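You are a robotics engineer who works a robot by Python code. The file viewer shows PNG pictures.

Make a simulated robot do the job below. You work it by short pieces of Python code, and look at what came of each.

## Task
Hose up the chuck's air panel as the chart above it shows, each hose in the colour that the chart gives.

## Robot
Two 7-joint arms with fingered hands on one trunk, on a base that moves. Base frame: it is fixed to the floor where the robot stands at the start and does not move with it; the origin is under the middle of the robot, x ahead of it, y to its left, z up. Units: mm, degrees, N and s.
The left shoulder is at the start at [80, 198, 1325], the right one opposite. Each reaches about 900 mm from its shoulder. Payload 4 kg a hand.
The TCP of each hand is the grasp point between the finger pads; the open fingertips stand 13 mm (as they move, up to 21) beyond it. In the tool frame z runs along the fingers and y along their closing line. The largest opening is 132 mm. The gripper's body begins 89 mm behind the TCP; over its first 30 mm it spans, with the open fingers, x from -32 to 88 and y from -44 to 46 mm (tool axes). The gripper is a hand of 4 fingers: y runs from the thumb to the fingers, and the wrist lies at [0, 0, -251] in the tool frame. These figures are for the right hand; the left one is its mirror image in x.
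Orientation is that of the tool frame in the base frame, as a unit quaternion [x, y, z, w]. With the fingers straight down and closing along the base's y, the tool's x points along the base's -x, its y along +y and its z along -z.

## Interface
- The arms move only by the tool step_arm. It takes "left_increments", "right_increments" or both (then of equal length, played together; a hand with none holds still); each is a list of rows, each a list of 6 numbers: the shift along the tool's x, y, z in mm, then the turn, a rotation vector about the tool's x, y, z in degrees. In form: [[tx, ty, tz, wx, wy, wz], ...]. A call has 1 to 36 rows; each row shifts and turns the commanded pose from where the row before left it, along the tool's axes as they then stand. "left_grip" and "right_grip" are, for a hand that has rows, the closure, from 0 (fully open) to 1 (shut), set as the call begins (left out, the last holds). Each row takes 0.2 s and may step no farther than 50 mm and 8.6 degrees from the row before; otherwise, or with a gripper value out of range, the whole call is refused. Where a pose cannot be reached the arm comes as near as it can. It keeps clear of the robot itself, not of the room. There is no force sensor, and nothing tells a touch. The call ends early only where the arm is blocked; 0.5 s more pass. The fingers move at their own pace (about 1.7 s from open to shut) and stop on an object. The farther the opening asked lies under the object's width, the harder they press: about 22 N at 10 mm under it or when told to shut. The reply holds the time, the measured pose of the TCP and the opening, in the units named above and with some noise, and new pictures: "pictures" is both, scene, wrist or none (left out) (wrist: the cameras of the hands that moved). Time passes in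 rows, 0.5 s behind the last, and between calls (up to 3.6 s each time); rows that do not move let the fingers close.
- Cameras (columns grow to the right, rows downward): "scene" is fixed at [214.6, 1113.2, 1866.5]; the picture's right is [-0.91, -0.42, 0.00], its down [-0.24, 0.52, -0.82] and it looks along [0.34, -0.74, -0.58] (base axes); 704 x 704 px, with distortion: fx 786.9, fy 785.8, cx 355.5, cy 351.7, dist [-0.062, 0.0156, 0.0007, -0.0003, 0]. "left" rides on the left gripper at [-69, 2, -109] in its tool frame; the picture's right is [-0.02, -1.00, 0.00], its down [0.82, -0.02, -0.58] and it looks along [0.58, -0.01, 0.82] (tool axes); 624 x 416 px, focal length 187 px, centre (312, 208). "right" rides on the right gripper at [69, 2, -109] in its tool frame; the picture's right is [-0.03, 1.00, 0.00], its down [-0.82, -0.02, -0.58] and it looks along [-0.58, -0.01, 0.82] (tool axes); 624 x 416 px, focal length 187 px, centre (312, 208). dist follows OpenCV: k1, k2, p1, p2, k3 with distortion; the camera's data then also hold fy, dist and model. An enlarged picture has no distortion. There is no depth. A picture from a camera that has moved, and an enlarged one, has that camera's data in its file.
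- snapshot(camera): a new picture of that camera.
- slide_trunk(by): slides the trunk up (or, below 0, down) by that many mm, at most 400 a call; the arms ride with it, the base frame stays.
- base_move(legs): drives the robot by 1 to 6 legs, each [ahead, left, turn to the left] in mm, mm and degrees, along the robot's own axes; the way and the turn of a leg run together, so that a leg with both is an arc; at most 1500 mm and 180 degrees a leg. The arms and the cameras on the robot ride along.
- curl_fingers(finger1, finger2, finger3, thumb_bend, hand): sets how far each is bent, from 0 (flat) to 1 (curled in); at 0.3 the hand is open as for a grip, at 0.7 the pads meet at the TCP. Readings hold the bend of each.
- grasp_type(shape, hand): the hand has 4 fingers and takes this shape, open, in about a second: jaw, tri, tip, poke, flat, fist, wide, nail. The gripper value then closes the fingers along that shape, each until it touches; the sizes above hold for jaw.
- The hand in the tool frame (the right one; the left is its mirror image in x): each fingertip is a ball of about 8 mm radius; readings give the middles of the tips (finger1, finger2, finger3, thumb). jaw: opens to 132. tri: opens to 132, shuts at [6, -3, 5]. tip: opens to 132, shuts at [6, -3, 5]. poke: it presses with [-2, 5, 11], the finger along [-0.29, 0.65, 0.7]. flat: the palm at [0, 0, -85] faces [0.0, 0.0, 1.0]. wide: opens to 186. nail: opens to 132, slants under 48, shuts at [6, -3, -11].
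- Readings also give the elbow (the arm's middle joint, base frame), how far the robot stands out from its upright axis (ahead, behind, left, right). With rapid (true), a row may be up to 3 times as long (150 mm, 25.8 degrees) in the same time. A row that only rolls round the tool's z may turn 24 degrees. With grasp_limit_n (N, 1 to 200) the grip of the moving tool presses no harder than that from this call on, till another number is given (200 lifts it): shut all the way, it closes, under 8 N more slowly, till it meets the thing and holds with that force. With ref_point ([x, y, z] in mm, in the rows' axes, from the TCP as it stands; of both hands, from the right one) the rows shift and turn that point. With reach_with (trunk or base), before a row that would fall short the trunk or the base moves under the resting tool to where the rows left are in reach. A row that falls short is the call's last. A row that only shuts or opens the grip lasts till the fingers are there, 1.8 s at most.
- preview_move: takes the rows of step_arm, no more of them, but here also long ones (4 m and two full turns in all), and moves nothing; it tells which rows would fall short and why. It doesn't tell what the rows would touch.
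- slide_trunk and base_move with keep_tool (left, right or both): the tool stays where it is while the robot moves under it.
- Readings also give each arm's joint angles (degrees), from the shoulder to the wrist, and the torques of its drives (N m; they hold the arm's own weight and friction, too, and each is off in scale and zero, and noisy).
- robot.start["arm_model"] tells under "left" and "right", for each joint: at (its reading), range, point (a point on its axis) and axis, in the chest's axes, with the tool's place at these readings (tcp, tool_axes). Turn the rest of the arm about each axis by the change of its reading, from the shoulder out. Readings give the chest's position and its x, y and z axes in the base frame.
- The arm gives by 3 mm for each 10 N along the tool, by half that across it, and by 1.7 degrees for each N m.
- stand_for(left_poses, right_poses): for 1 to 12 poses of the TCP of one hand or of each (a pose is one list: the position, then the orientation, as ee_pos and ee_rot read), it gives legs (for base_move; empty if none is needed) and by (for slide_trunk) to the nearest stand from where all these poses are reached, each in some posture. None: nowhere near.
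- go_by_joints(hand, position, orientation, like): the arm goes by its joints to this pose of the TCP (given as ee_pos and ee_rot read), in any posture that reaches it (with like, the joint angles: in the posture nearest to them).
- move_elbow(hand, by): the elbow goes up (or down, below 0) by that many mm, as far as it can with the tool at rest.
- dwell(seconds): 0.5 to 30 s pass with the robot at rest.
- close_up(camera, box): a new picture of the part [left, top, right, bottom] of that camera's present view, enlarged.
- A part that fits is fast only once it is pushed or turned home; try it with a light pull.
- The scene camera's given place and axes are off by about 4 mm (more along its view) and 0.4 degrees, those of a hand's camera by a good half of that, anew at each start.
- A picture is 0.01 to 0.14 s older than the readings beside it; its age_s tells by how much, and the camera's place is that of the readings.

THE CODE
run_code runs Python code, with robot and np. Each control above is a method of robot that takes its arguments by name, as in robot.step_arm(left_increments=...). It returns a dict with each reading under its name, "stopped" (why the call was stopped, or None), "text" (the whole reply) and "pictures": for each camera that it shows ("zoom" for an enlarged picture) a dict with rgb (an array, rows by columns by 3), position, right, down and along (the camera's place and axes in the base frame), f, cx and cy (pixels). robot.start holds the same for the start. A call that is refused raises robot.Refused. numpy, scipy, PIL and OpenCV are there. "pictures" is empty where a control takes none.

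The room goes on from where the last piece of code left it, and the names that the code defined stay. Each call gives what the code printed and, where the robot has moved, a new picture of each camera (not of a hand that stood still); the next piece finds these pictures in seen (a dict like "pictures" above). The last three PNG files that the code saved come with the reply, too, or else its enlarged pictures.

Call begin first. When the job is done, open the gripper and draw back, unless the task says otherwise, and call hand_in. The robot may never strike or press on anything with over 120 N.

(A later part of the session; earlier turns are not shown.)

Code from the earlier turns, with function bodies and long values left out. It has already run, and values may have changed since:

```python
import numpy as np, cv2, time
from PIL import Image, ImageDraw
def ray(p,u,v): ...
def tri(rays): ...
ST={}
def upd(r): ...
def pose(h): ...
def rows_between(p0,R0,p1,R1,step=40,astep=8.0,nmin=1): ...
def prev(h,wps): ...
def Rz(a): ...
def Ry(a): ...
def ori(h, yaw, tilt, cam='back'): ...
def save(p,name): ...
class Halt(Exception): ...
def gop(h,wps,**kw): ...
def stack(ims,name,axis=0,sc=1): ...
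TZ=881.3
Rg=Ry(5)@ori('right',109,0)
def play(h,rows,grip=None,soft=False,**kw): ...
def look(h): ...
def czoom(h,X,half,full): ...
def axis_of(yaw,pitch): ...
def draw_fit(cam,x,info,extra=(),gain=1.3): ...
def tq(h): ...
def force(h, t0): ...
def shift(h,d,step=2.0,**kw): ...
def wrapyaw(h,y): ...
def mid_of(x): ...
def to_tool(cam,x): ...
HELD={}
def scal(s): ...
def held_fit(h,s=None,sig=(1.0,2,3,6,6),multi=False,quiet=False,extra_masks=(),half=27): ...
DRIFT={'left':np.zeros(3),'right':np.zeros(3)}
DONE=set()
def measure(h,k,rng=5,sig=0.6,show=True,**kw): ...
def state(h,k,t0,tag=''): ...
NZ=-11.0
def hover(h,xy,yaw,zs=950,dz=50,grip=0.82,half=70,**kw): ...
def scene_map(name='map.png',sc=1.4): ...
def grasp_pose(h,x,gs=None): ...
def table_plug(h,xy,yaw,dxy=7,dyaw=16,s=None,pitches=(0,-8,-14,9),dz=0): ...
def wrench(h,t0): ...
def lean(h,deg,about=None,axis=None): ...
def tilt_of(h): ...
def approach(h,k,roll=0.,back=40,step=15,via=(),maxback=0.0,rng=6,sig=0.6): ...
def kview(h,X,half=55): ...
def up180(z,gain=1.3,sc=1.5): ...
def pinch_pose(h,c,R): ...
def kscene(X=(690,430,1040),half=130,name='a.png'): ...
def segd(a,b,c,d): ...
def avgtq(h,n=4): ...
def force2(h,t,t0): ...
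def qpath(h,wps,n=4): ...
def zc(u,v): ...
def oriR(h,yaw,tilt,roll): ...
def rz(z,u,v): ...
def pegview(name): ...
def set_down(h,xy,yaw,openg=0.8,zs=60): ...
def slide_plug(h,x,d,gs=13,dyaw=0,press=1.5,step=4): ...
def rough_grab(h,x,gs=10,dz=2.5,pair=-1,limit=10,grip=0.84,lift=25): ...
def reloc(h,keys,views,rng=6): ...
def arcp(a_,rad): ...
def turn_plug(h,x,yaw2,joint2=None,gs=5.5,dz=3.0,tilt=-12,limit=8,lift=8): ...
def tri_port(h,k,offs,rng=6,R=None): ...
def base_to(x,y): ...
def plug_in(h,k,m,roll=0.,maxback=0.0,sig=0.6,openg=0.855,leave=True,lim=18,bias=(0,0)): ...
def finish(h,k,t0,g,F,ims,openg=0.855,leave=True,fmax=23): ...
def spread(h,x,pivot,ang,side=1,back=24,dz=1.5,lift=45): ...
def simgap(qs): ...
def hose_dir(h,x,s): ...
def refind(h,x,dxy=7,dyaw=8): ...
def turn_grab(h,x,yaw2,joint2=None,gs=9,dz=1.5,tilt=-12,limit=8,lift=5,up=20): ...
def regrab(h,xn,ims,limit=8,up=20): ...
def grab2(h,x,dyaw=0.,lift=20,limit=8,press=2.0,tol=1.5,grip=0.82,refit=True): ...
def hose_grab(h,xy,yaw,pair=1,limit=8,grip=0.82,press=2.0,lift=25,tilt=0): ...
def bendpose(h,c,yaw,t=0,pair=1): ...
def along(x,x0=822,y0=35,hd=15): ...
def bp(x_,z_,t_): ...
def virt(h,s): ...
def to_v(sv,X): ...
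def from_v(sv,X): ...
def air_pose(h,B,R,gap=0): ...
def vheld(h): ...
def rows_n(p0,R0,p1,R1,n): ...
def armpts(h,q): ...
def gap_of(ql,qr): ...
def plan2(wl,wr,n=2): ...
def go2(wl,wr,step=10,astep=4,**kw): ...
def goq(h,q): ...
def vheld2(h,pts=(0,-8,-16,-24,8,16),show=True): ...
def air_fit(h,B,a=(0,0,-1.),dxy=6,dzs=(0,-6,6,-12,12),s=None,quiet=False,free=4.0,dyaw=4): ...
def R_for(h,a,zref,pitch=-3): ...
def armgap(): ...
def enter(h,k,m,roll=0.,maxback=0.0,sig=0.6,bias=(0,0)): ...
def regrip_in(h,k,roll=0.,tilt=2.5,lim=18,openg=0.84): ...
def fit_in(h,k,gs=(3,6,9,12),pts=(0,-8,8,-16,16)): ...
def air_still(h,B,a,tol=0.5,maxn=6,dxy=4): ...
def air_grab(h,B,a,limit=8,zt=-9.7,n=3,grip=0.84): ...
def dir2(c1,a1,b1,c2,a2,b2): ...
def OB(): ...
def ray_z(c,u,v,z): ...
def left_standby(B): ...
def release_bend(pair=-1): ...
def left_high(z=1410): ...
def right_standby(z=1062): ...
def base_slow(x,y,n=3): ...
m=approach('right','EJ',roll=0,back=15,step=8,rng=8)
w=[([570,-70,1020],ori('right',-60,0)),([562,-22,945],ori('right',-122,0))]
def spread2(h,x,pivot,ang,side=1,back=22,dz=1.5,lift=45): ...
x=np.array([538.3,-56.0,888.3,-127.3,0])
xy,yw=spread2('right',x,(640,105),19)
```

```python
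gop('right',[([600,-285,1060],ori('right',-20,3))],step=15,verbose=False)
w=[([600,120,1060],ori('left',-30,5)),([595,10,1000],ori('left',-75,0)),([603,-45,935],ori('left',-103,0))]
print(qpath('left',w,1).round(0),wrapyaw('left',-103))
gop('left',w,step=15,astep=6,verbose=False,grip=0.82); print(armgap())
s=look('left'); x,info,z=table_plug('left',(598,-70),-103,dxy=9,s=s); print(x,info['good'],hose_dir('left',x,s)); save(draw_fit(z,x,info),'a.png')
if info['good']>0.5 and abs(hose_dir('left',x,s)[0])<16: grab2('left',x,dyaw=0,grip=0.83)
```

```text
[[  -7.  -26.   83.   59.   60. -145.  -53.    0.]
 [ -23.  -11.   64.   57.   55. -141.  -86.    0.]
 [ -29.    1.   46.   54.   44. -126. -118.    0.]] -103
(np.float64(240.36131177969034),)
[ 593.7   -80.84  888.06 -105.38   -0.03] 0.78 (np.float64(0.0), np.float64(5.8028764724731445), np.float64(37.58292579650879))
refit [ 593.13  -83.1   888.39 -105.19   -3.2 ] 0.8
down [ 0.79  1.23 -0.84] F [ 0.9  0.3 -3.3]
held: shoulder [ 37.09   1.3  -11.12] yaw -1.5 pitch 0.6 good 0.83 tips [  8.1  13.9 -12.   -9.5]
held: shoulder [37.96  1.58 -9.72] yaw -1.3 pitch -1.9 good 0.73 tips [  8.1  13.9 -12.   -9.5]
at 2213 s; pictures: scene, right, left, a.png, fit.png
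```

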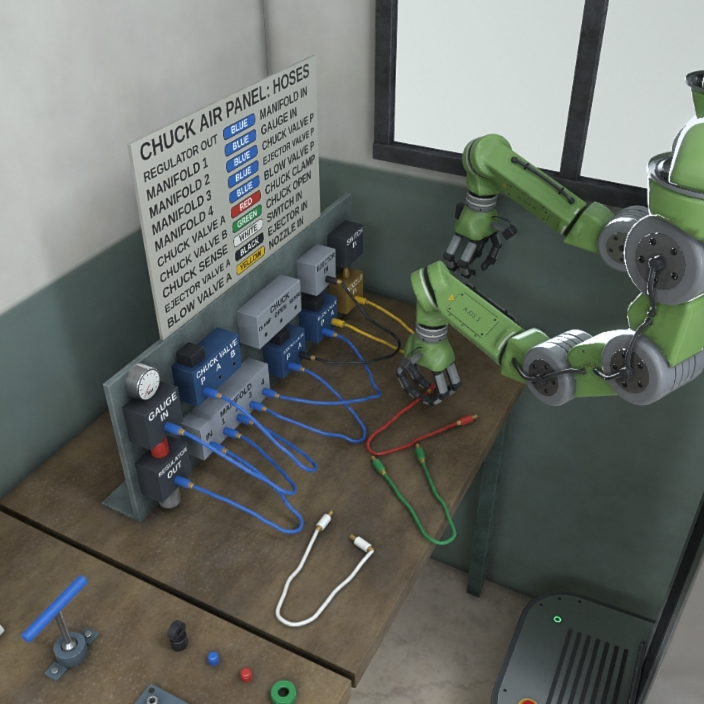

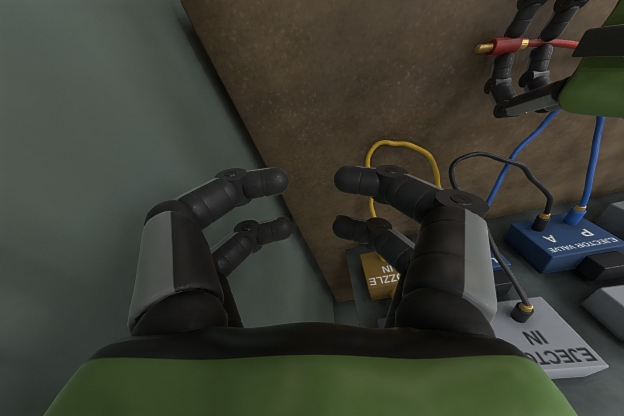

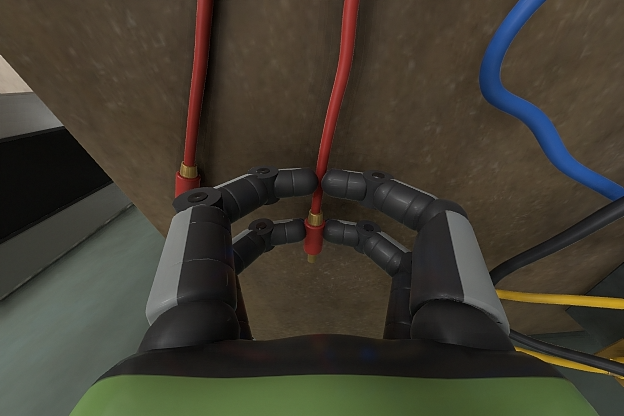

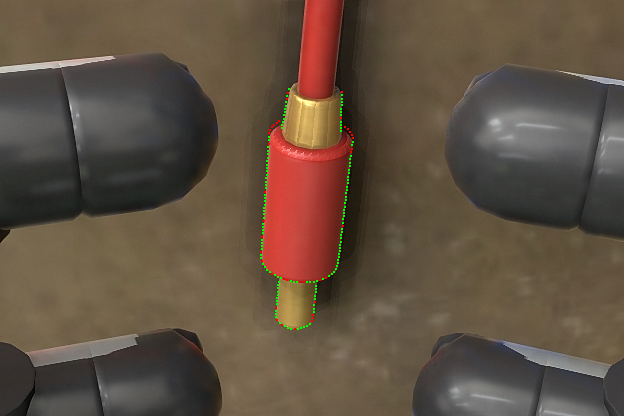

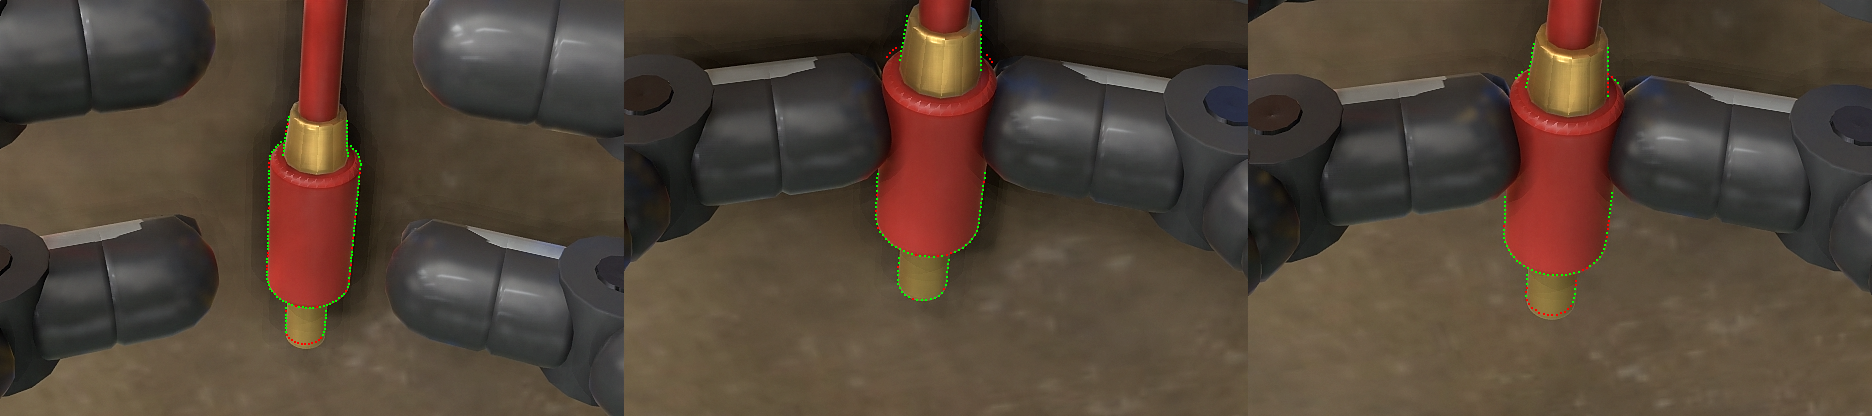

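```python
O=OB()
w=[([598,-62,1000],ori('left',-105,5)),([600,-50,1120],ori('left',-95,18)),([612,-15,1270],ori('left',-65,40)),(O+[762,50,1410],ori('left',-18,60))]
print(qpath('left',w,1).round(0)); gop('left',w,step=7,astep=3,verbose=False)
i1=vheld2('left'); save(i1,'fit.png')
def right_standby2(z=1062,y=-40):
    O=OB(); Rr=ori('right',-100,-88)
    w=[(O+[745,-200,1080],Ry(-10)@ori('right',-60,-8)),(O+[752,-130,1085],Ry(-8)@ori('right',-100,-50)),(O+[745,y,z],Rr)]
    gop('right',w,step=15,astep=6,verbose=False,grip=0.8); upd(robot.dwell(seconds=5))
right_standby2(); X=O+[750,55,1060]
sr=look('right'); zr=czoom('right',X,70,sr); save(zr,'a.png'); zs=scal(kscene(X,45,'b.png'))
```

```text
[[ -29.   -2.   59.   51.   55. -134. -114.    0.]
 [ -20.  -10.   85.   43.   76. -144.  -98.    0.]
 [  -8.  -20.   93.   67.   91. -143.  -68.    0.]
 [ -14.  -21.   92.   94.   53. -134.  -41.    0.]]
left [37.6  1.7 -8.8] [-1.4 -1.7] 0.75 [  6.7  13.9 -11.3  -9.5]
at 2242 s; pictures: scene, right, left, fit.png, a.png, b.png
```

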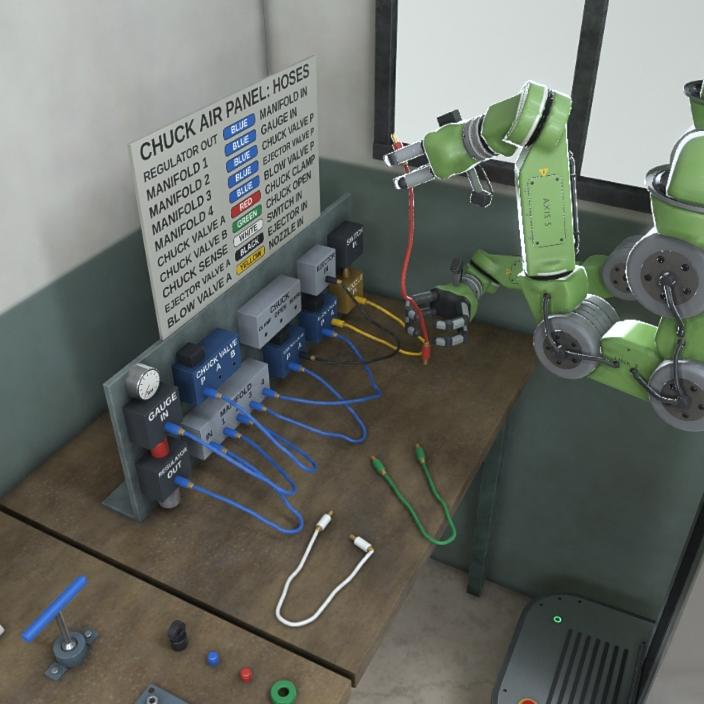

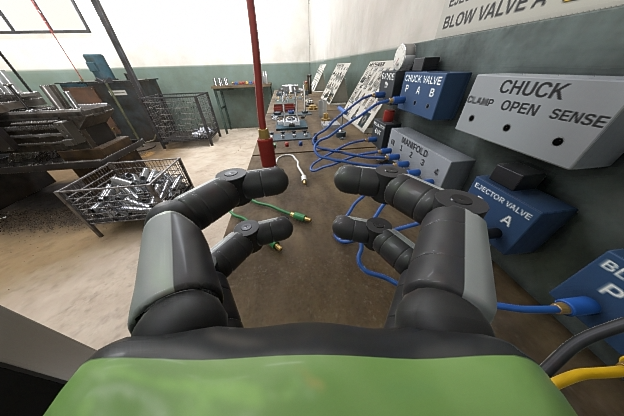

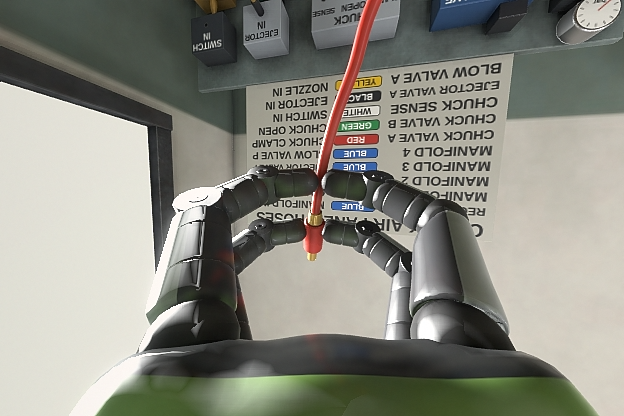

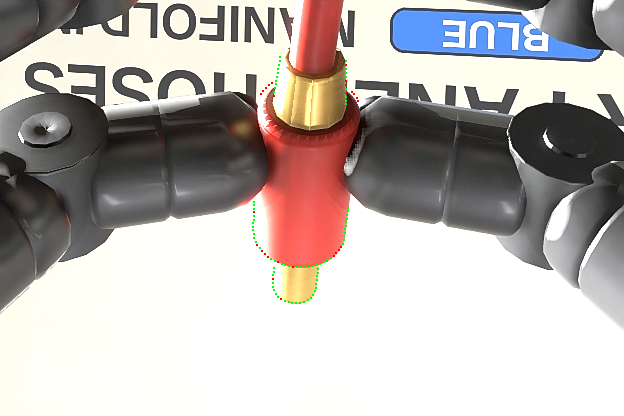

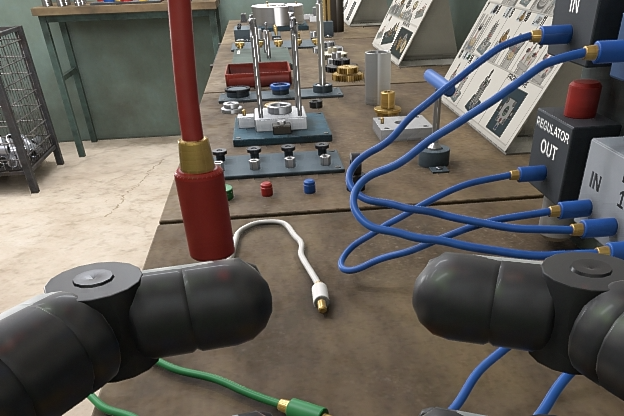

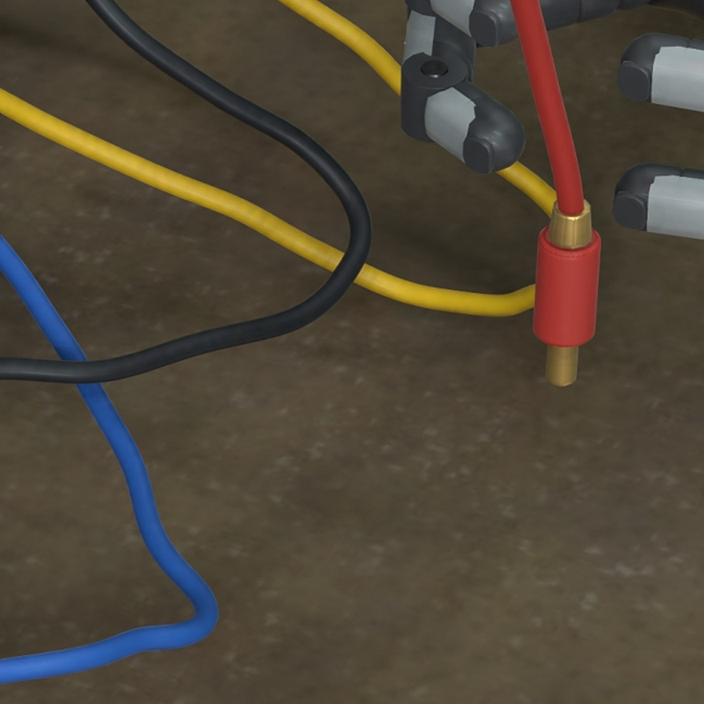

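```python
import inspect
r=tri([ray(zr,193,140),ray(zs,571,208)]); print(r)
print(dir2(zr,(185,70),(193,140),zs,(558,135),(571,208)))
print(dir2(zr,(193,140),(208,255),zs,(571,208),(562,380)))
print(pose('right'), pose('left'))
import dis
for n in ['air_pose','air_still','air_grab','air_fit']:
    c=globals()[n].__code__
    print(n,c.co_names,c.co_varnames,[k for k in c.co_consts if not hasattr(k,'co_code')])
```

```text
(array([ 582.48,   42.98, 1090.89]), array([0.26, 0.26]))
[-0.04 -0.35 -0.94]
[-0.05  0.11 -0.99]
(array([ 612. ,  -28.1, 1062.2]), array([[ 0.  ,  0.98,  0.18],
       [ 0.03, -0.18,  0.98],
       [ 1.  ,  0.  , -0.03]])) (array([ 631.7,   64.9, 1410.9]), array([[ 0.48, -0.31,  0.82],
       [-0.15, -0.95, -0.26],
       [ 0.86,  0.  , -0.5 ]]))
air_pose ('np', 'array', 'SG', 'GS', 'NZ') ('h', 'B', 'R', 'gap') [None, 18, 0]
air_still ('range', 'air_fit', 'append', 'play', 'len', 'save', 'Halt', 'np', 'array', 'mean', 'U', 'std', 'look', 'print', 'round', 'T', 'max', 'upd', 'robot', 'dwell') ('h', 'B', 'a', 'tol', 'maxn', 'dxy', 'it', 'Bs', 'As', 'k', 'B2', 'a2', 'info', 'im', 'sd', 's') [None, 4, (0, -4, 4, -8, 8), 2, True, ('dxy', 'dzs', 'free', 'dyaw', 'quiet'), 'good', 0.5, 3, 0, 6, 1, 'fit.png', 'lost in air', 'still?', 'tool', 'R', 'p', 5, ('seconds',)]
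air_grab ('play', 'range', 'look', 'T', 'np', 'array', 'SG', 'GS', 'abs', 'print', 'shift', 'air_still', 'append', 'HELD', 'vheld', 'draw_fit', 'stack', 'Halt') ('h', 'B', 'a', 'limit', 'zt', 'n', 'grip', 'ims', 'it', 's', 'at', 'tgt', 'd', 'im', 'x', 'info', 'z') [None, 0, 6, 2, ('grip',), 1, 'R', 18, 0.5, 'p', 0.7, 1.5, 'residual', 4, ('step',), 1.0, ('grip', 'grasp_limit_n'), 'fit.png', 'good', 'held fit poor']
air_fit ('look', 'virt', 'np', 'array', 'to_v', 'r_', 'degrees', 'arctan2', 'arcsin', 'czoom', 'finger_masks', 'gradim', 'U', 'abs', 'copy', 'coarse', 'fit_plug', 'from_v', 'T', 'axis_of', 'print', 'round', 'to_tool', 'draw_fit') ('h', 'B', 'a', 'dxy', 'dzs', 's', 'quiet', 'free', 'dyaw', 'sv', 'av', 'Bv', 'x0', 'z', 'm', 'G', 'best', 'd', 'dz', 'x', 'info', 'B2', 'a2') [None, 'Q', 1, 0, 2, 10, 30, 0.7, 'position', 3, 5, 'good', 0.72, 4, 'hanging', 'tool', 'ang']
at 2242 s; pictures: none, as the robot has not moved
```

```python
J=r[0]; B=J+34.5*np.array([-0.03,0.06,-1.0]); Rr=pose('right')[1]
Rr=ori('right',-100,-88)
print(Rr, air_pose('right',B,Rr,42))
gop('right',[(air_pose('right',B,Rr,42),Rr)])
robot.dwell(seconds=2)
out=air_fit('right',B)
print(out[0],out[1],out[2])
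save(out[3],'fit.png') if len(out)>3 else None
```

```text
49],
       [ -0.4 ,  -6.43,   2.75],
       [ -0.4 ,  -6.73,   1.92],
       [ -0.4 ,  -6.92,   1.03],
       [ -0.4 ,  -7.  ,   0.09],
       [ -1.04,  -7.  ,   0.  ],
       [ -1.74,  -7.  ,   0.  ],
       [ -2.45,  -7.  ,   0.  ],
       [ -3.15,  -7.  ,   0.  ],
       [ -3.85,  -7.  ,   0.  ],
       [ -4.56,  -7.  ,   0.  ],
       [ -5.26,  -7.  ,   0.  ],
       [ -5.96,  -7.  ,   0.  ],
       [ -6.67,  -7.  ,   0.  ],
       [ -7.37,  -7.  ,   0.  ],
       [ -8.08,  -7.  ,   0.  ],
       [ -8.78,  -7.  ,   0.  ],
       [ -9.48,  -7.  ,   0.  ],
       [-10.19,  -7.  ,   0.  ],
       [-10.89,  -7.  ,   0.  ],
       [-11.59,  -7.  ,   0.  ],
       [-12.3 ,  -7.  ,   0.  ],
       [-13.  ,  -7.  ,   0.  ],
       [-13.7 ,  -7.  ,   0.  ],
       [-14.41,  -7.  ,   0.  ],
       [-15.11,  -7.  ,   0.  ],
       [-15.81,  -7.  ,   0.  ],
       [-16.52,  -7.  ,   0.  ],
       [-17.22,  -7.  ,   0.  ],
       [-17.92,  -7.  ,   0.  ],
       [-18.63,  -7.  ,   0.  ],
       [-19.33,  -7.  ,   0.  ],
       [-20.04,  -7.  ,   0.  ],
       [-20.74,  -7.  ,   0.  ],
       [-21.44,  -7.  ,   0.  ],
       [-22.15,  -7.  ,   0.  ],
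       [-22.85,  -7.  ,   0.  ],
       [-23.55,  -7.  ,   0.  ],
       [-24.26,  -7.  ,   0.  ],
       [-24.96,  -7.  ,   0.  ],
       [-25.6 ,  -7.  ,  -0.09],
       [-25.6 ,  -6.91,  -1.1 ],
       [-25.6 ,  -6.69,  -2.04],
       [-25.6 ,  -6.38,  -2.88],
       [-25.6 ,  -5.99,  -3.62],
       [-25.83,  -5.55,  -3.88],
       [-25.82,   5.56,  -3.89],
       [-25.6 ,   6.  ,  -3.6 ],
       [-25.6 ,   6.38,  -2.88],
       [-25.6 ,   6.69,  -2.05],
       [-25.6 ,   6.9 ,  -1.13],
       [-25.6 ,   6.99,  -0.13],
       [-26.78,  -4.93,   0.  ],
       [-27.39,  -4.88,   0.  ],
       [-28.01,  -4.82,   0.  ],
       [-28.63,  -4.77,   0.  ],
       [-29.25,  -4.71,   0.  ],
       [-29.87,  -4.66,   0.  ],
       [-30.48,  -4.6 ,   0.  ],
       [-31.1 ,  -4.55,   0.  ],
       [-31.72,  -4.5 ,   0.  ],
       [-32.34,  -4.44,   0.  ],
       [-32.95,  -4.39,   0.  ],
       [-33.57,  -4.33,   0.  ],
       [-33.69,   4.32,   0.  ],
       [-33.08,   4.38,   0.  ],
       [-32.46,   4.43,   0.  ],
       [-31.84,   4.48,   0.  ],
       [-31.22,   4.54,   0.  ],
       [-30.6 ,   4.59,   0.  ],
       [-29.98,   4.65,   0.  ],
       [-29.37,   4.7 ,   0.  ],
       [-28.75,   4.76,   0.  ],
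       [-28.13,   4.81,   0.  ],
       [-27.51,   4.87,   0.  ],
       [-26.89,   4.92,   0.  ]]), 'E': array([[333.25, 289.11],
       [333.09, 292.61],
       [333.19, 296.09],
       [333.2 , 299.56],
       [333.13, 303.  ],
       [333.13, 306.43],
       [333.03, 309.84],
       [333.07, 313.23],
       [333.08, 316.62],
       [332.5 , 319.95],
       [331.03, 323.12],
       [328.57, 325.66],
       [325.6 , 327.65],
       [322.33, 329.07],
       [318.93, 330.01],
       [315.39, 330.45],
       [311.85, 330.42],
       [308.31, 329.98],
       [304.9 , 329.  ],
       [301.72, 327.41],
       [299.06, 325.07],
       [297.05, 322.36],
       [295.62, 319.52],
       [295.09, 316.38],
       [295.02, 313.  ],
       [294.91, 309.61],
       [294.88, 306.2 ],
       [294.78, 302.77],
       [294.7 , 299.32],
       [294.28, 295.86],
       [294.06, 292.37],
       [294.18, 288.86],
       [357.05, 134.32],
       [357.28, 138.16],
       [356.98, 141.97],
       [356.85, 145.77],
       [356.99, 149.55],
       [357.1 , 153.31],
       [357.1 , 157.05],
       [356.95, 160.77],
       [356.87, 164.47],
       [356.92, 168.15],
       [356.48, 171.8 ],
       [356.28, 175.44],
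       [356.1 , 179.06],
       [356.06, 182.67],
       [355.73, 186.25],
       [356.9 , 189.85],
       [356.84, 193.4 ],
       [355.59, 196.9 ],
       [355.86, 200.42],
       [355.97, 203.93],
       [355.89, 207.4 ],
       [355.83, 210.87],
       [355.76, 214.31],
       [355.63, 217.74],
       [355.48, 221.14],
       [355.33, 224.54],
       [355.21, 227.91],
       [355.13, 231.27],
       [355.06, 234.61],
       [355.04, 237.94],
       [355.06, 241.25],
       [355.02, 244.55],
       [355.03, 247.83],
       [354.94, 251.09],
       [354.89, 254.34],
       [354.8 , 257.57],
       [354.34, 260.8 ],
       [353.35, 264.16],
       [352.  , 267.29],
       [350.35, 270.36],
       [348.1 , 273.02],
       [345.53, 275.37],
       [342.7 , 277.42],
       [339.63, 279.1 ],
       [336.58, 280.82],
       [333.39, 282.32],
       [329.97, 283.14],
       [326.62, 284.17],
       [323.2 , 284.95],
       [319.68, 285.03],
       [316.21, 285.48],
       [312.71, 285.83],
       [309.21, 285.5 ],
       [305.74, 285.11],
       [302.23, 284.87],
       [298.8 , 284.1 ],
       [295.42, 283.16],
       [292.1 , 281.99],
       [288.9 , 280.55],
       [285.79, 278.94],
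       [282.86, 277.01],
       [280.39, 274.51],
       [278.04, 272.09],
       [275.97, 269.36],
       [274.21, 266.42],
       [272.94, 263.27],
       [272.07, 259.86],
       [271.85, 256.62],
       [271.82, 253.39],
       [271.63, 250.14],
       [271.26, 246.89],
       [271.09, 243.62],
       [271.  , 240.32],
       [270.87, 237.01],
       [270.94, 233.68],
       [270.88, 230.33],
       [270.81, 226.97],
       [270.5 , 223.6 ],
       [270.17, 220.22],
       [270.09, 216.81],
       [269.93, 213.38],
       [269.9 , 209.94],
       [269.96, 206.47],
       [269.85, 202.99],
       [269.61, 199.5 ],
       [269.21, 195.99],
       [269.  , 192.47],
       [268.85, 188.92],
       [268.78, 185.35],
       [268.88, 181.75],
       [268.78, 178.15],
       [268.48, 174.53],
       [268.05, 170.9 ],
       [267.97, 167.24],
       [267.8 , 163.56],
       [267.7 , 159.86],
       [267.93, 156.13],
       [267.84, 152.39],
       [267.82, 148.63],
       [267.21, 144.87],
       [266.66, 141.1 ],
       [266.8 , 137.27],
       [266.52, 133.35],
       [267.71, 129.94],
       [269.34, 126.78],
       [271.43, 123.94],
       [274.16, 121.72],
       [277.  , 119.68],
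       [346.18, 119.05],
       [348.99, 121.1 ],
       [351.09, 123.64],
       [352.89, 126.44],
       [354.71, 128.91],
       [355.89, 132.01],
       [280.43, 127.08],
       [281.14, 123.7 ],
       [282.29, 120.33],
       [282.44, 116.86],
       [282.8 , 113.4 ],
       [283.13, 109.92],
       [283.3 , 106.42],
       [283.56, 102.9 ],
       [284.15,  99.39],
       [284.45,  95.84],
       [283.83,  92.2 ],
       [283.7 ,  88.59],
       [339.72,  86.9 ],
       [339.2 ,  90.56],
       [339.53,  94.13],
       [340.77,  97.6 ],
       [340.98, 101.14],
       [341.05, 104.68],
       [341.66, 108.15],
       [341.79, 111.65],
       [341.71, 115.16],
       [342.76, 118.54],
       [344.03, 121.89],
       [344.05, 125.33]]), 'ok': array([ True, False,  True,  True,  True,  True, False, False,  True, False,  True,  True,  True,  True,  True,  True,  True,  True,  True,  True,  True,
       False, False, False, False, False, False, False, False,  True,  True,  True,  True,  True,  True,  True,  True,  True,  True,  True,  True,  True,
        True,  True,  True,  True, False, False, False,  True,  True,  True,  True,  True,  True,  True, False,  True,  True,  True,  True,  True, False,
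        True,  True,  True,  True,  True,  True, False,  True,  True,  True,  True,  True, False,  True,  True,  True,  True,  True, False, False,  True,
        True, False,  True,  True,  True,  True,  True,  True,  True,  True,  True,  True,  True,  True,  True,  True,  True,  True,  True,  True,  True,
        True,  True,  True,  True, False,  True,  True,  True, False,  True,  True,  True,  True,  True,  True,  True,  True,  True, False,  True,  True,
        True,  True,  True,  True,  True,  True, False,  True,  True,  True,  True,  True,  True, False, False, False, False, False, False, False,  True,
        True, False, False, False, False, False, False, False, False, False,  True,  True, False, False,  True,  True, False,  True, False, False,  True,
        True,  True])}
at 2246 s; pictures: scene, right, fit.png
```

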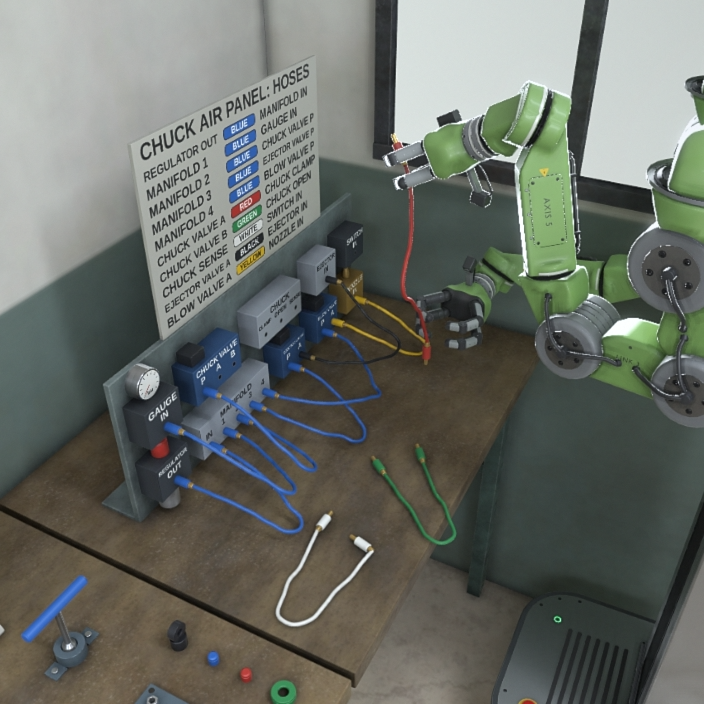

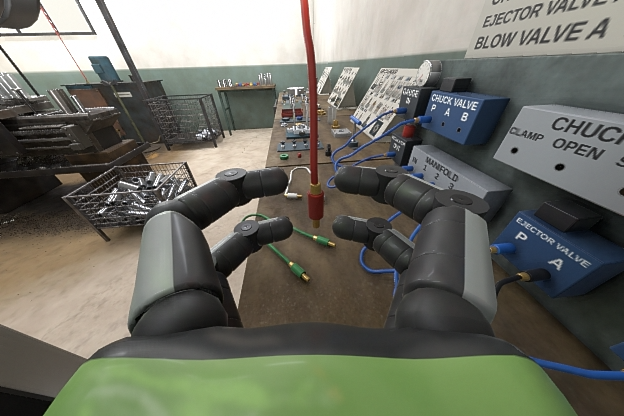

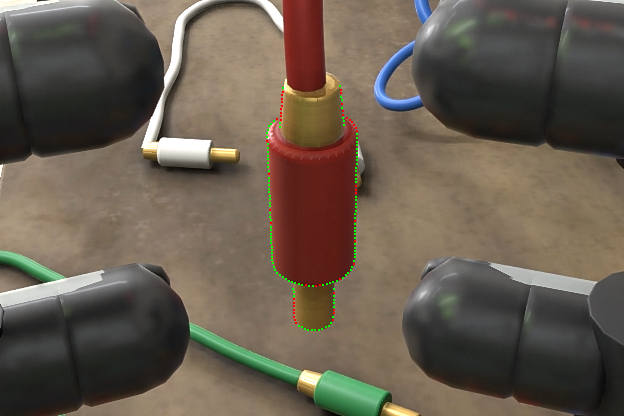

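```python
B,a=out[0],out[1]; print(B,a,out[2]['good'])
s=look('right'); print(to_tool(s,B) if True else None, s['R'].T@a)
Rg=R_for('right',a,Rr[:,2],-5); print(Rg)
print(air_pose('right',B,Rg,18), pose('right')[0])
```

```text
[ 581.4    44.38 1055.68] [-0.01 -0.01 -1.  ] 0.72
Traceback (most recent call last):
  File "code319", line 2, in <module>
    s=look('right'); print(to_tool(s,B) if True else None, s['R'].T@a)
                           ~~~~~~~^^^^^
IndexError: index 3 is out of bounds for axis 0 with size 3
at 2246 s; pictures: none, as the robot has not moved
```

```python
Rg=R_for('right',a,Rr[:,2],-6); print(Rg)
gop('right',[(air_pose('right',B,Rg,18),Rg)])
o=air_still('right',B,a)
print(len(o)); print(o[0],o[1])
B,a=o[0],o[1]
```

```text
[[ 0.02  0.98  0.17]
 [ 0.12 -0.17  0.98]
 [ 0.99 -0.   -0.12]]
right at [ 580.    41.8 1092.9] err [-1.14 -0.14 -1.34] [ 0.27 -0.13 -0.17] w 25.8 q [-1.8, -38.9, 84.3, 36.7, 113.2, -94.1, 21.6]
still? [ 581.7   43.8 1056.3] [0.2  0.57 0.23] tool [-36.1   1.4   6.7]
still? [ 581.8   43.5 1056.3] [0.02 0.08 0.05] tool [-36.1   1.6   6.4]
3
[ 581.78   43.51 1056.32] [-0.   -0.01 -1.  ]
at 2255 s; pictures: scene, right, 3736_zoom.png, 3739_zoom.png, 3742_zoom.png
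```

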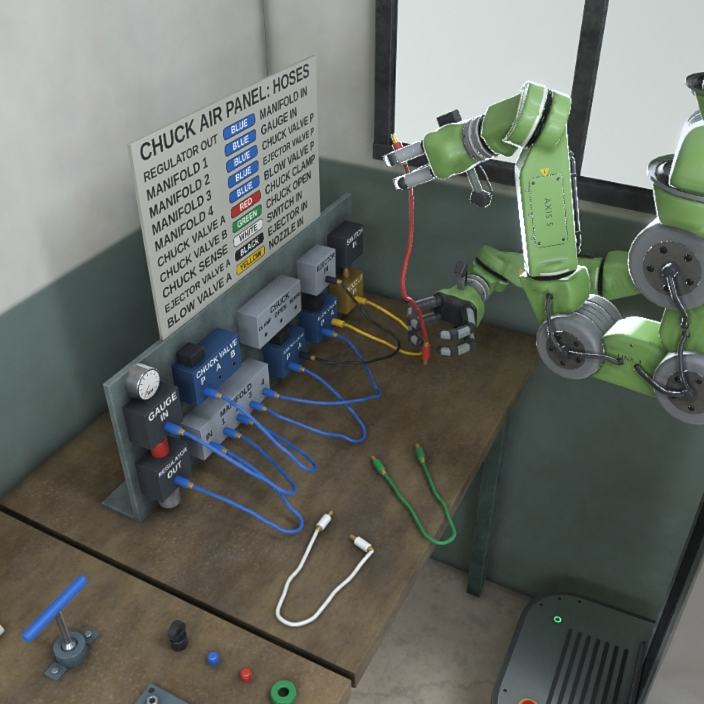

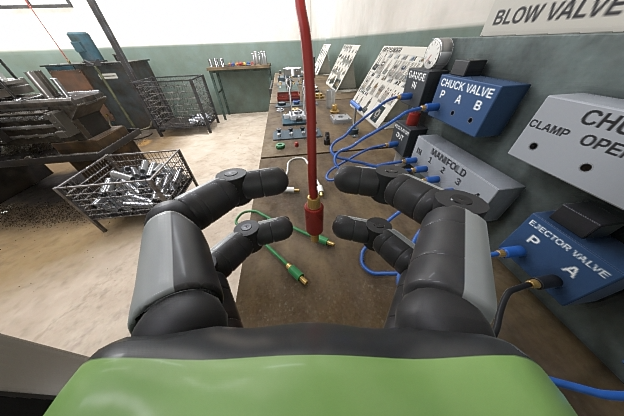

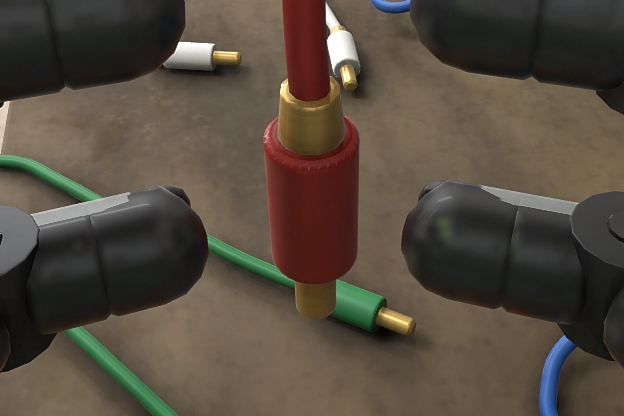

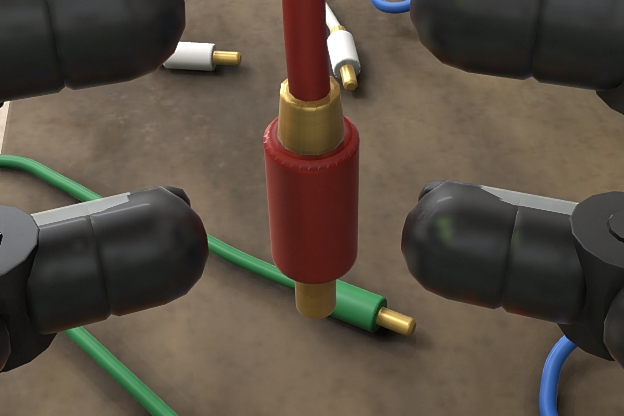

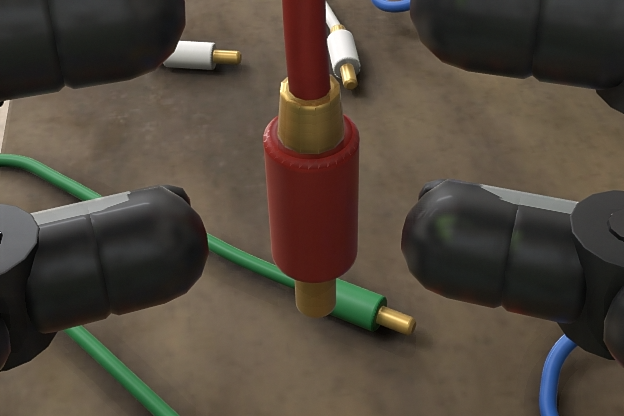

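```python
o=air_grab('right',B,a,zt=-10.3)
print(HELD['right'])
state() if False else None
s=look('right'); print({k:s[k] for k in s if k in('tips','open','opening','p')})
```

```text
still? [ 581.1   42.8 1055.8] [0.17 0.3  0.1 ] tool [-38.6  -1.5  -8.6]
held: shoulder [-38.55   1.19 -12.54] yaw 2.3 pitch -3.6 good 0.72 tips [  7.8  12.3 -12.3  -9.6]
(array([-38.55,   1.19, -12.54]), array([-1.  ,  0.04,  0.06]))
{'p': array([ 585.02,   55.22, 1093.19])}
at 2260 s; pictures: scene, right, fit.png
```

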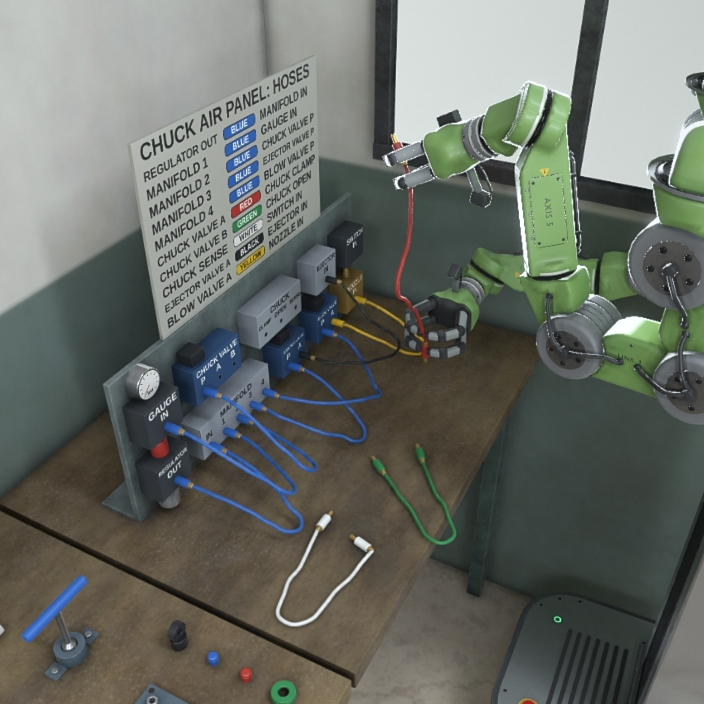

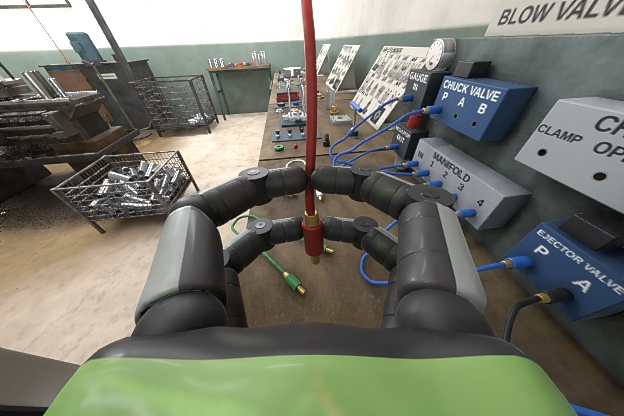

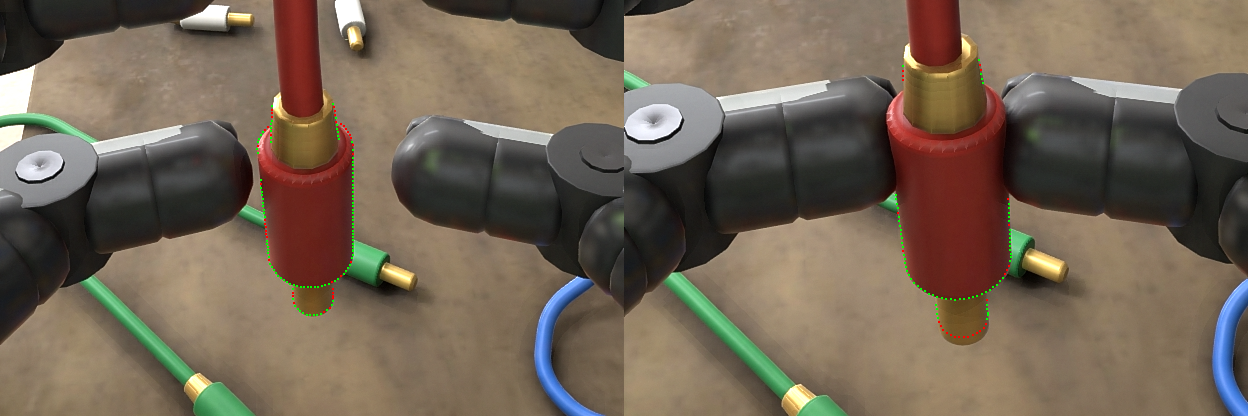

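```python
O=OB(); print(O)
go2([(O+[775,45,1290],ori('left',-10,42))],[(O+[735,-50,1105],ori('right',-80,-45))])
print(armgap())
go2([(O+[775,70,1190],ori('left',-5,22))],[(O+[745,-90,1110],ori('right',-35,0))])
print(armgap())
```

```text
[-132.2   11.9    0. ]
off [ 0.3 -2.7  0.6] [ 3.3 -0.9  1.7]
(np.float64(197.90060252276925),)
off [-0.6 -0.5 -0.9] [-2.4  0.5  0.2]
(np.float64(161.02432997706612),)
at 2268 s; pictures: scene, right, left
```

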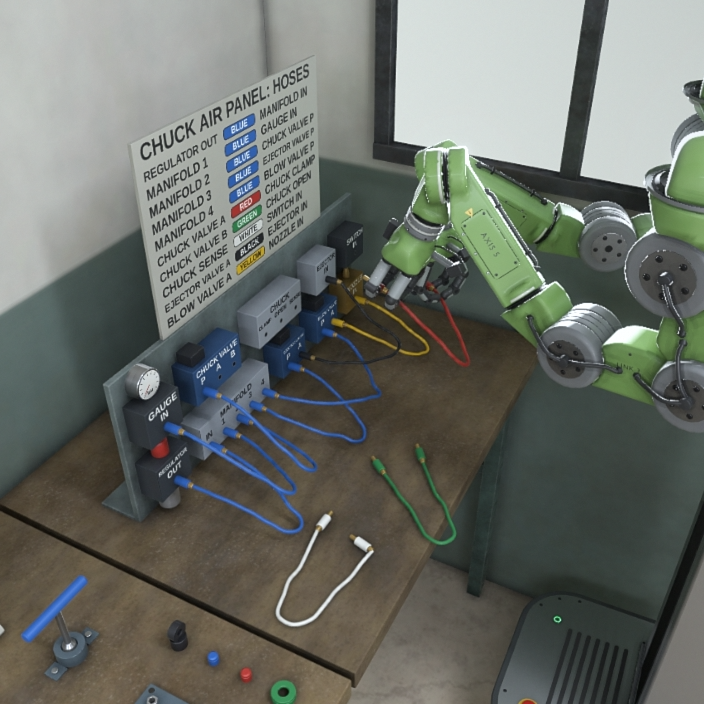

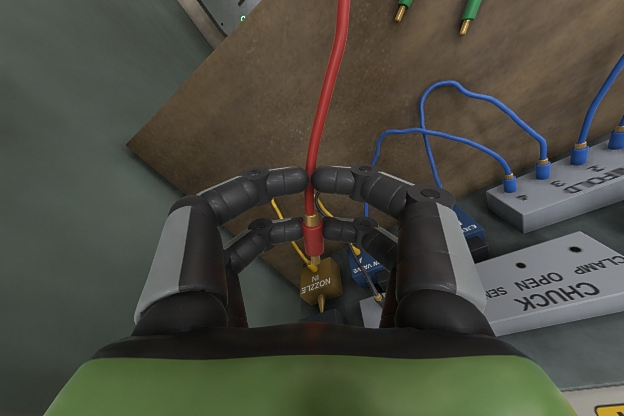

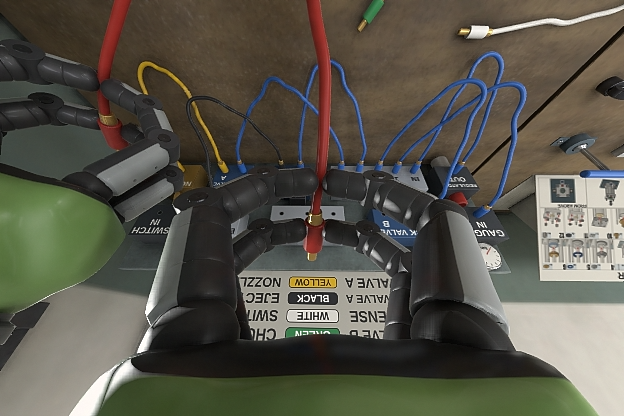

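```python
go2([(O+[772,85,1135],ori('left',0,8))],[(O+[750,-90,1120],ori('right',0,5))])
print(armgap())
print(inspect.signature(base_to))
base_to(250,115)
print(OB(), pose('left')[0], pose('right')[0])
x=held_fit('left'); y=held_fit('right')
```

```text
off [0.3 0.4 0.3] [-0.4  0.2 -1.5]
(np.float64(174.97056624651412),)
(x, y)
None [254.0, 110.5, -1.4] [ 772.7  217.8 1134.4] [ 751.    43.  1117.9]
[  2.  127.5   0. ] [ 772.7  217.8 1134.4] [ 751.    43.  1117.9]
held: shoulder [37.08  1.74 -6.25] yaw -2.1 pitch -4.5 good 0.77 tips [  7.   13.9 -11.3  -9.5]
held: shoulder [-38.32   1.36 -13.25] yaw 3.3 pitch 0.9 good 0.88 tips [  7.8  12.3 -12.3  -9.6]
at 2278 s; pictures: scene, right, left, 3779_zoom.png, 3781_zoom.png
```

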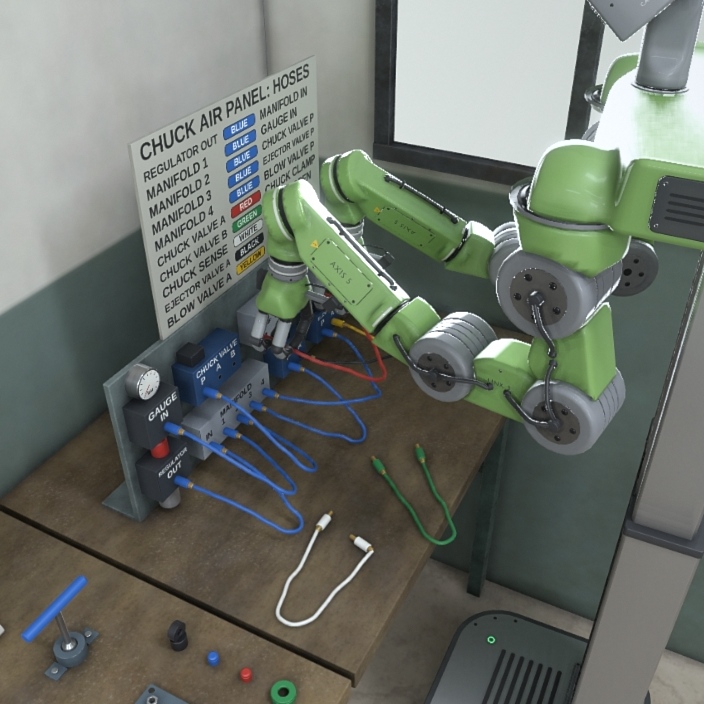

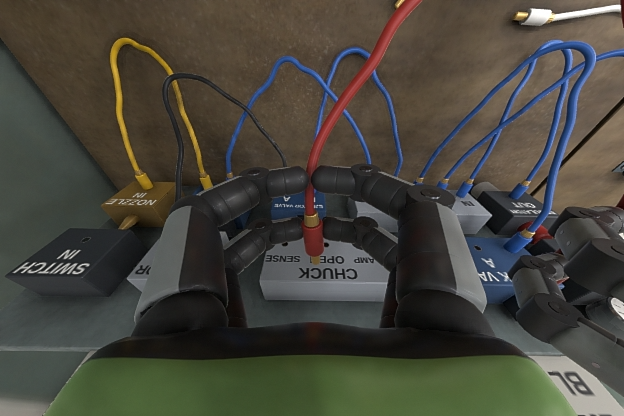

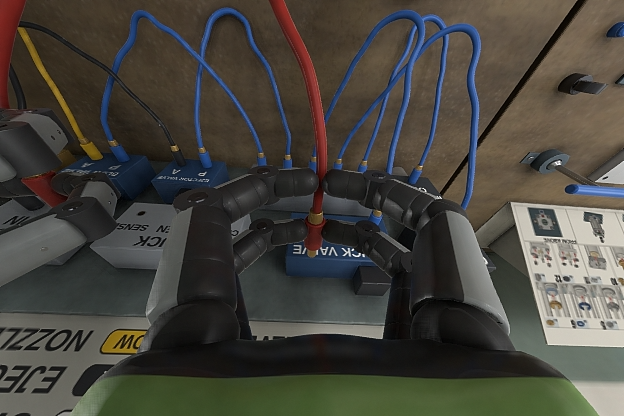

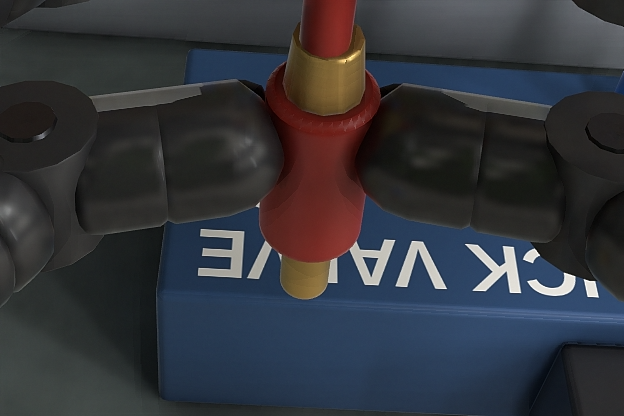

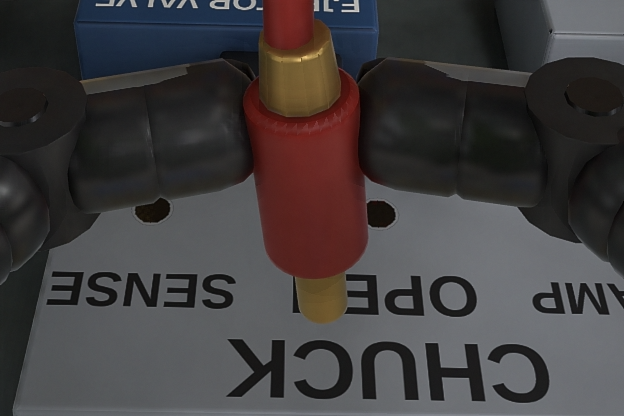

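```python
gop('right',[(np.array([751,30,1118.]),ori('right',0,5))])
m=approach('left','CVA',roll=14,back=12,via=[(np.array([785,250,1110.]),ori('left',0,4))],rng=10,sig=3)
print(DRIFT)
```

```text
right at [ 750.2   28.1 1119.5] err [-0.8 -1.9  1.5] [ 0.35 -0.27 -0.21] w 3.6 q [-17.8, -13.7, 86.7, 48.0, 65.7, -156.0, -7.1]
held: shoulder [37.36  1.74 -5.91] yaw -1.3 pitch -4.2 good 0.67 tips [  7.   13.9 -11.3  -9.5]
CVA gap 26.0 left -0.71 up -1.01 yaw -0.4 pitch 0.2 seen [('CVA', np.float64(1.0), np.float64(3.9)), ('CVB', np.float64(1.0), np.float64(3.92))] shift [ 3.08 -1.41 -0.69]
{'left': array([-0.36, -3.99,  0.85]), 'right': array([-0.76, -3.94,  0.45])}
at 2281 s; pictures: scene, right, left, fit.png
```

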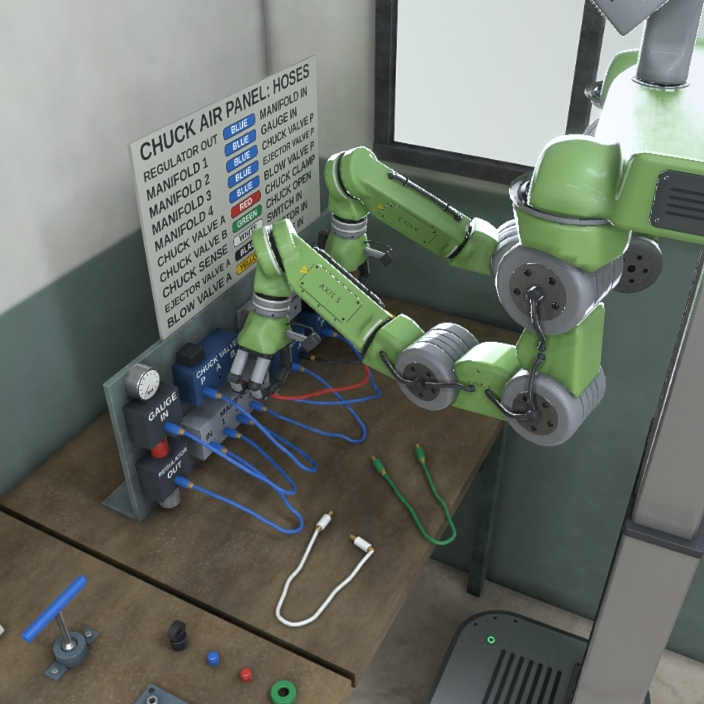

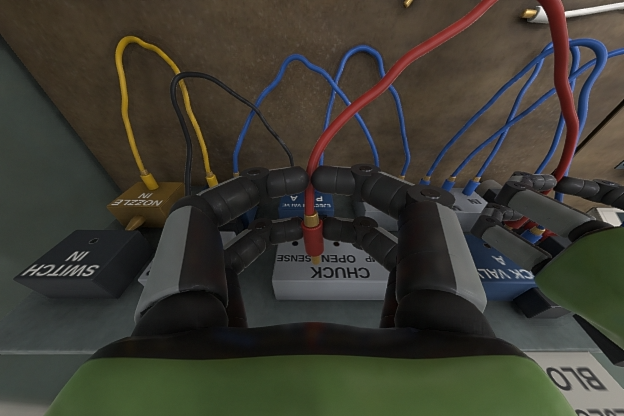

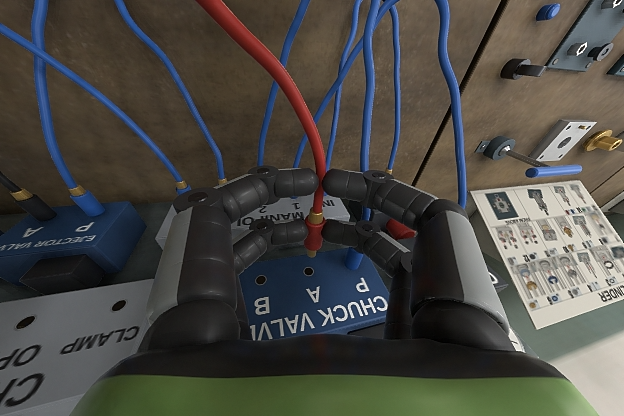

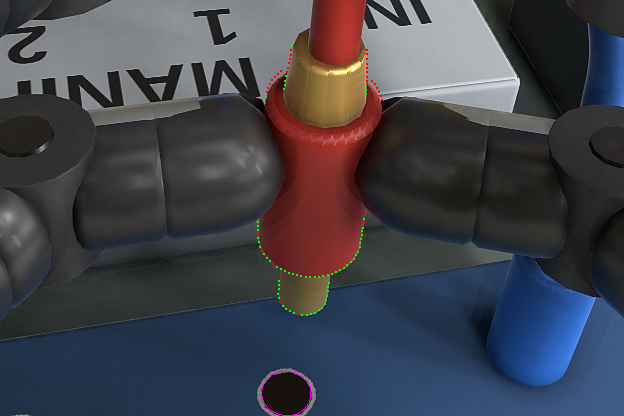

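```python
for h in DRIFT: DRIFT[h]=DRIFT[h]+np.array([2.8,-1.4,-0.4])
m=measure('left','CVA')
plug_in('left','CVA',m,roll=14,openg=0.86,leave=False)
```

```text
held: shoulder [37.51  1.74 -5.79] yaw -1.2 pitch -4.2 good 0.68 tips [  7.   13.9 -11.3  -9.5]
CVA gap 25.8 left -0.75 up -0.85 yaw -0.4 pitch 0.2 seen [('CVA', np.float64(1.0), np.float64(3.97)), ('CVB', np.float64(1.0), np.float64(3.99))] shift [ 0.19 -0.01 -0.23]
held: shoulder [37.38  1.76 -5.92] yaw -1.3 pitch -4.1 good 0.71 tips [  7.   13.9 -11.3  -9.5]
CVA gap 8.4 left -1.01 up 0.24 yaw -0.4 pitch 0.3 seen [('CVA', np.float64(1.0), np.float64(3.95)), ('CVB', np.float64(1.0), np.float64(3.97))] shift [ 0.71 -0.59 -0.19]
entered to face 9.8 in hand [35.9  2.1 -6.3] pitch -5.3 F [3.8 0.  1.5] good 0.72
in to face 6.0 in hand [36.   2.  -6.4] pitch -4.6 F [6.  0.1 1.4] good 0.66
push to face 4.9 in hand [36.   2.  -6.5] pitch -4.2 F [11.5  1.   1.7] good 0.63
push to face 1.6 in hand [35.9  1.9 -6.5] pitch -4.0 F [ 8.4 -0.   2.7] good 0.6
push to face 1.0 in hand [35.8  2.  -6.5] pitch -4.2 F [10.   0.8  1.9] good 0.6
push to face -0.9 in hand [35.7  2.1 -6.6] pitch -4.1 F [14.9  1.7  2.2] good 0.59
push to face -1.1 in hand [35.7  2.  -6.6] pitch -3.6 F [17.2  1.4  3.2] good 0.62
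ease to face -0.8 in hand [35.8  2.1 -6.6] pitch -4.1 F [ 0.9 -0.5  3.7] good 0.58
pull to face 0.1 in hand [36.   2.3 -6.5] pitch -4.4 F [-1.9  1.4  3.9] good 0.61
pull to face 0.2 in hand [36.2  2.3 -6.4] pitch -4.2 F [-6.5  0.2  3. ] good 0.63
rest to face -0.0 in hand [36.4  2.3 -6.3] pitch -4.0 F [1.2 1.9 2.3] good 0.61
at 2292 s; pictures: scene, left, fit.png
```

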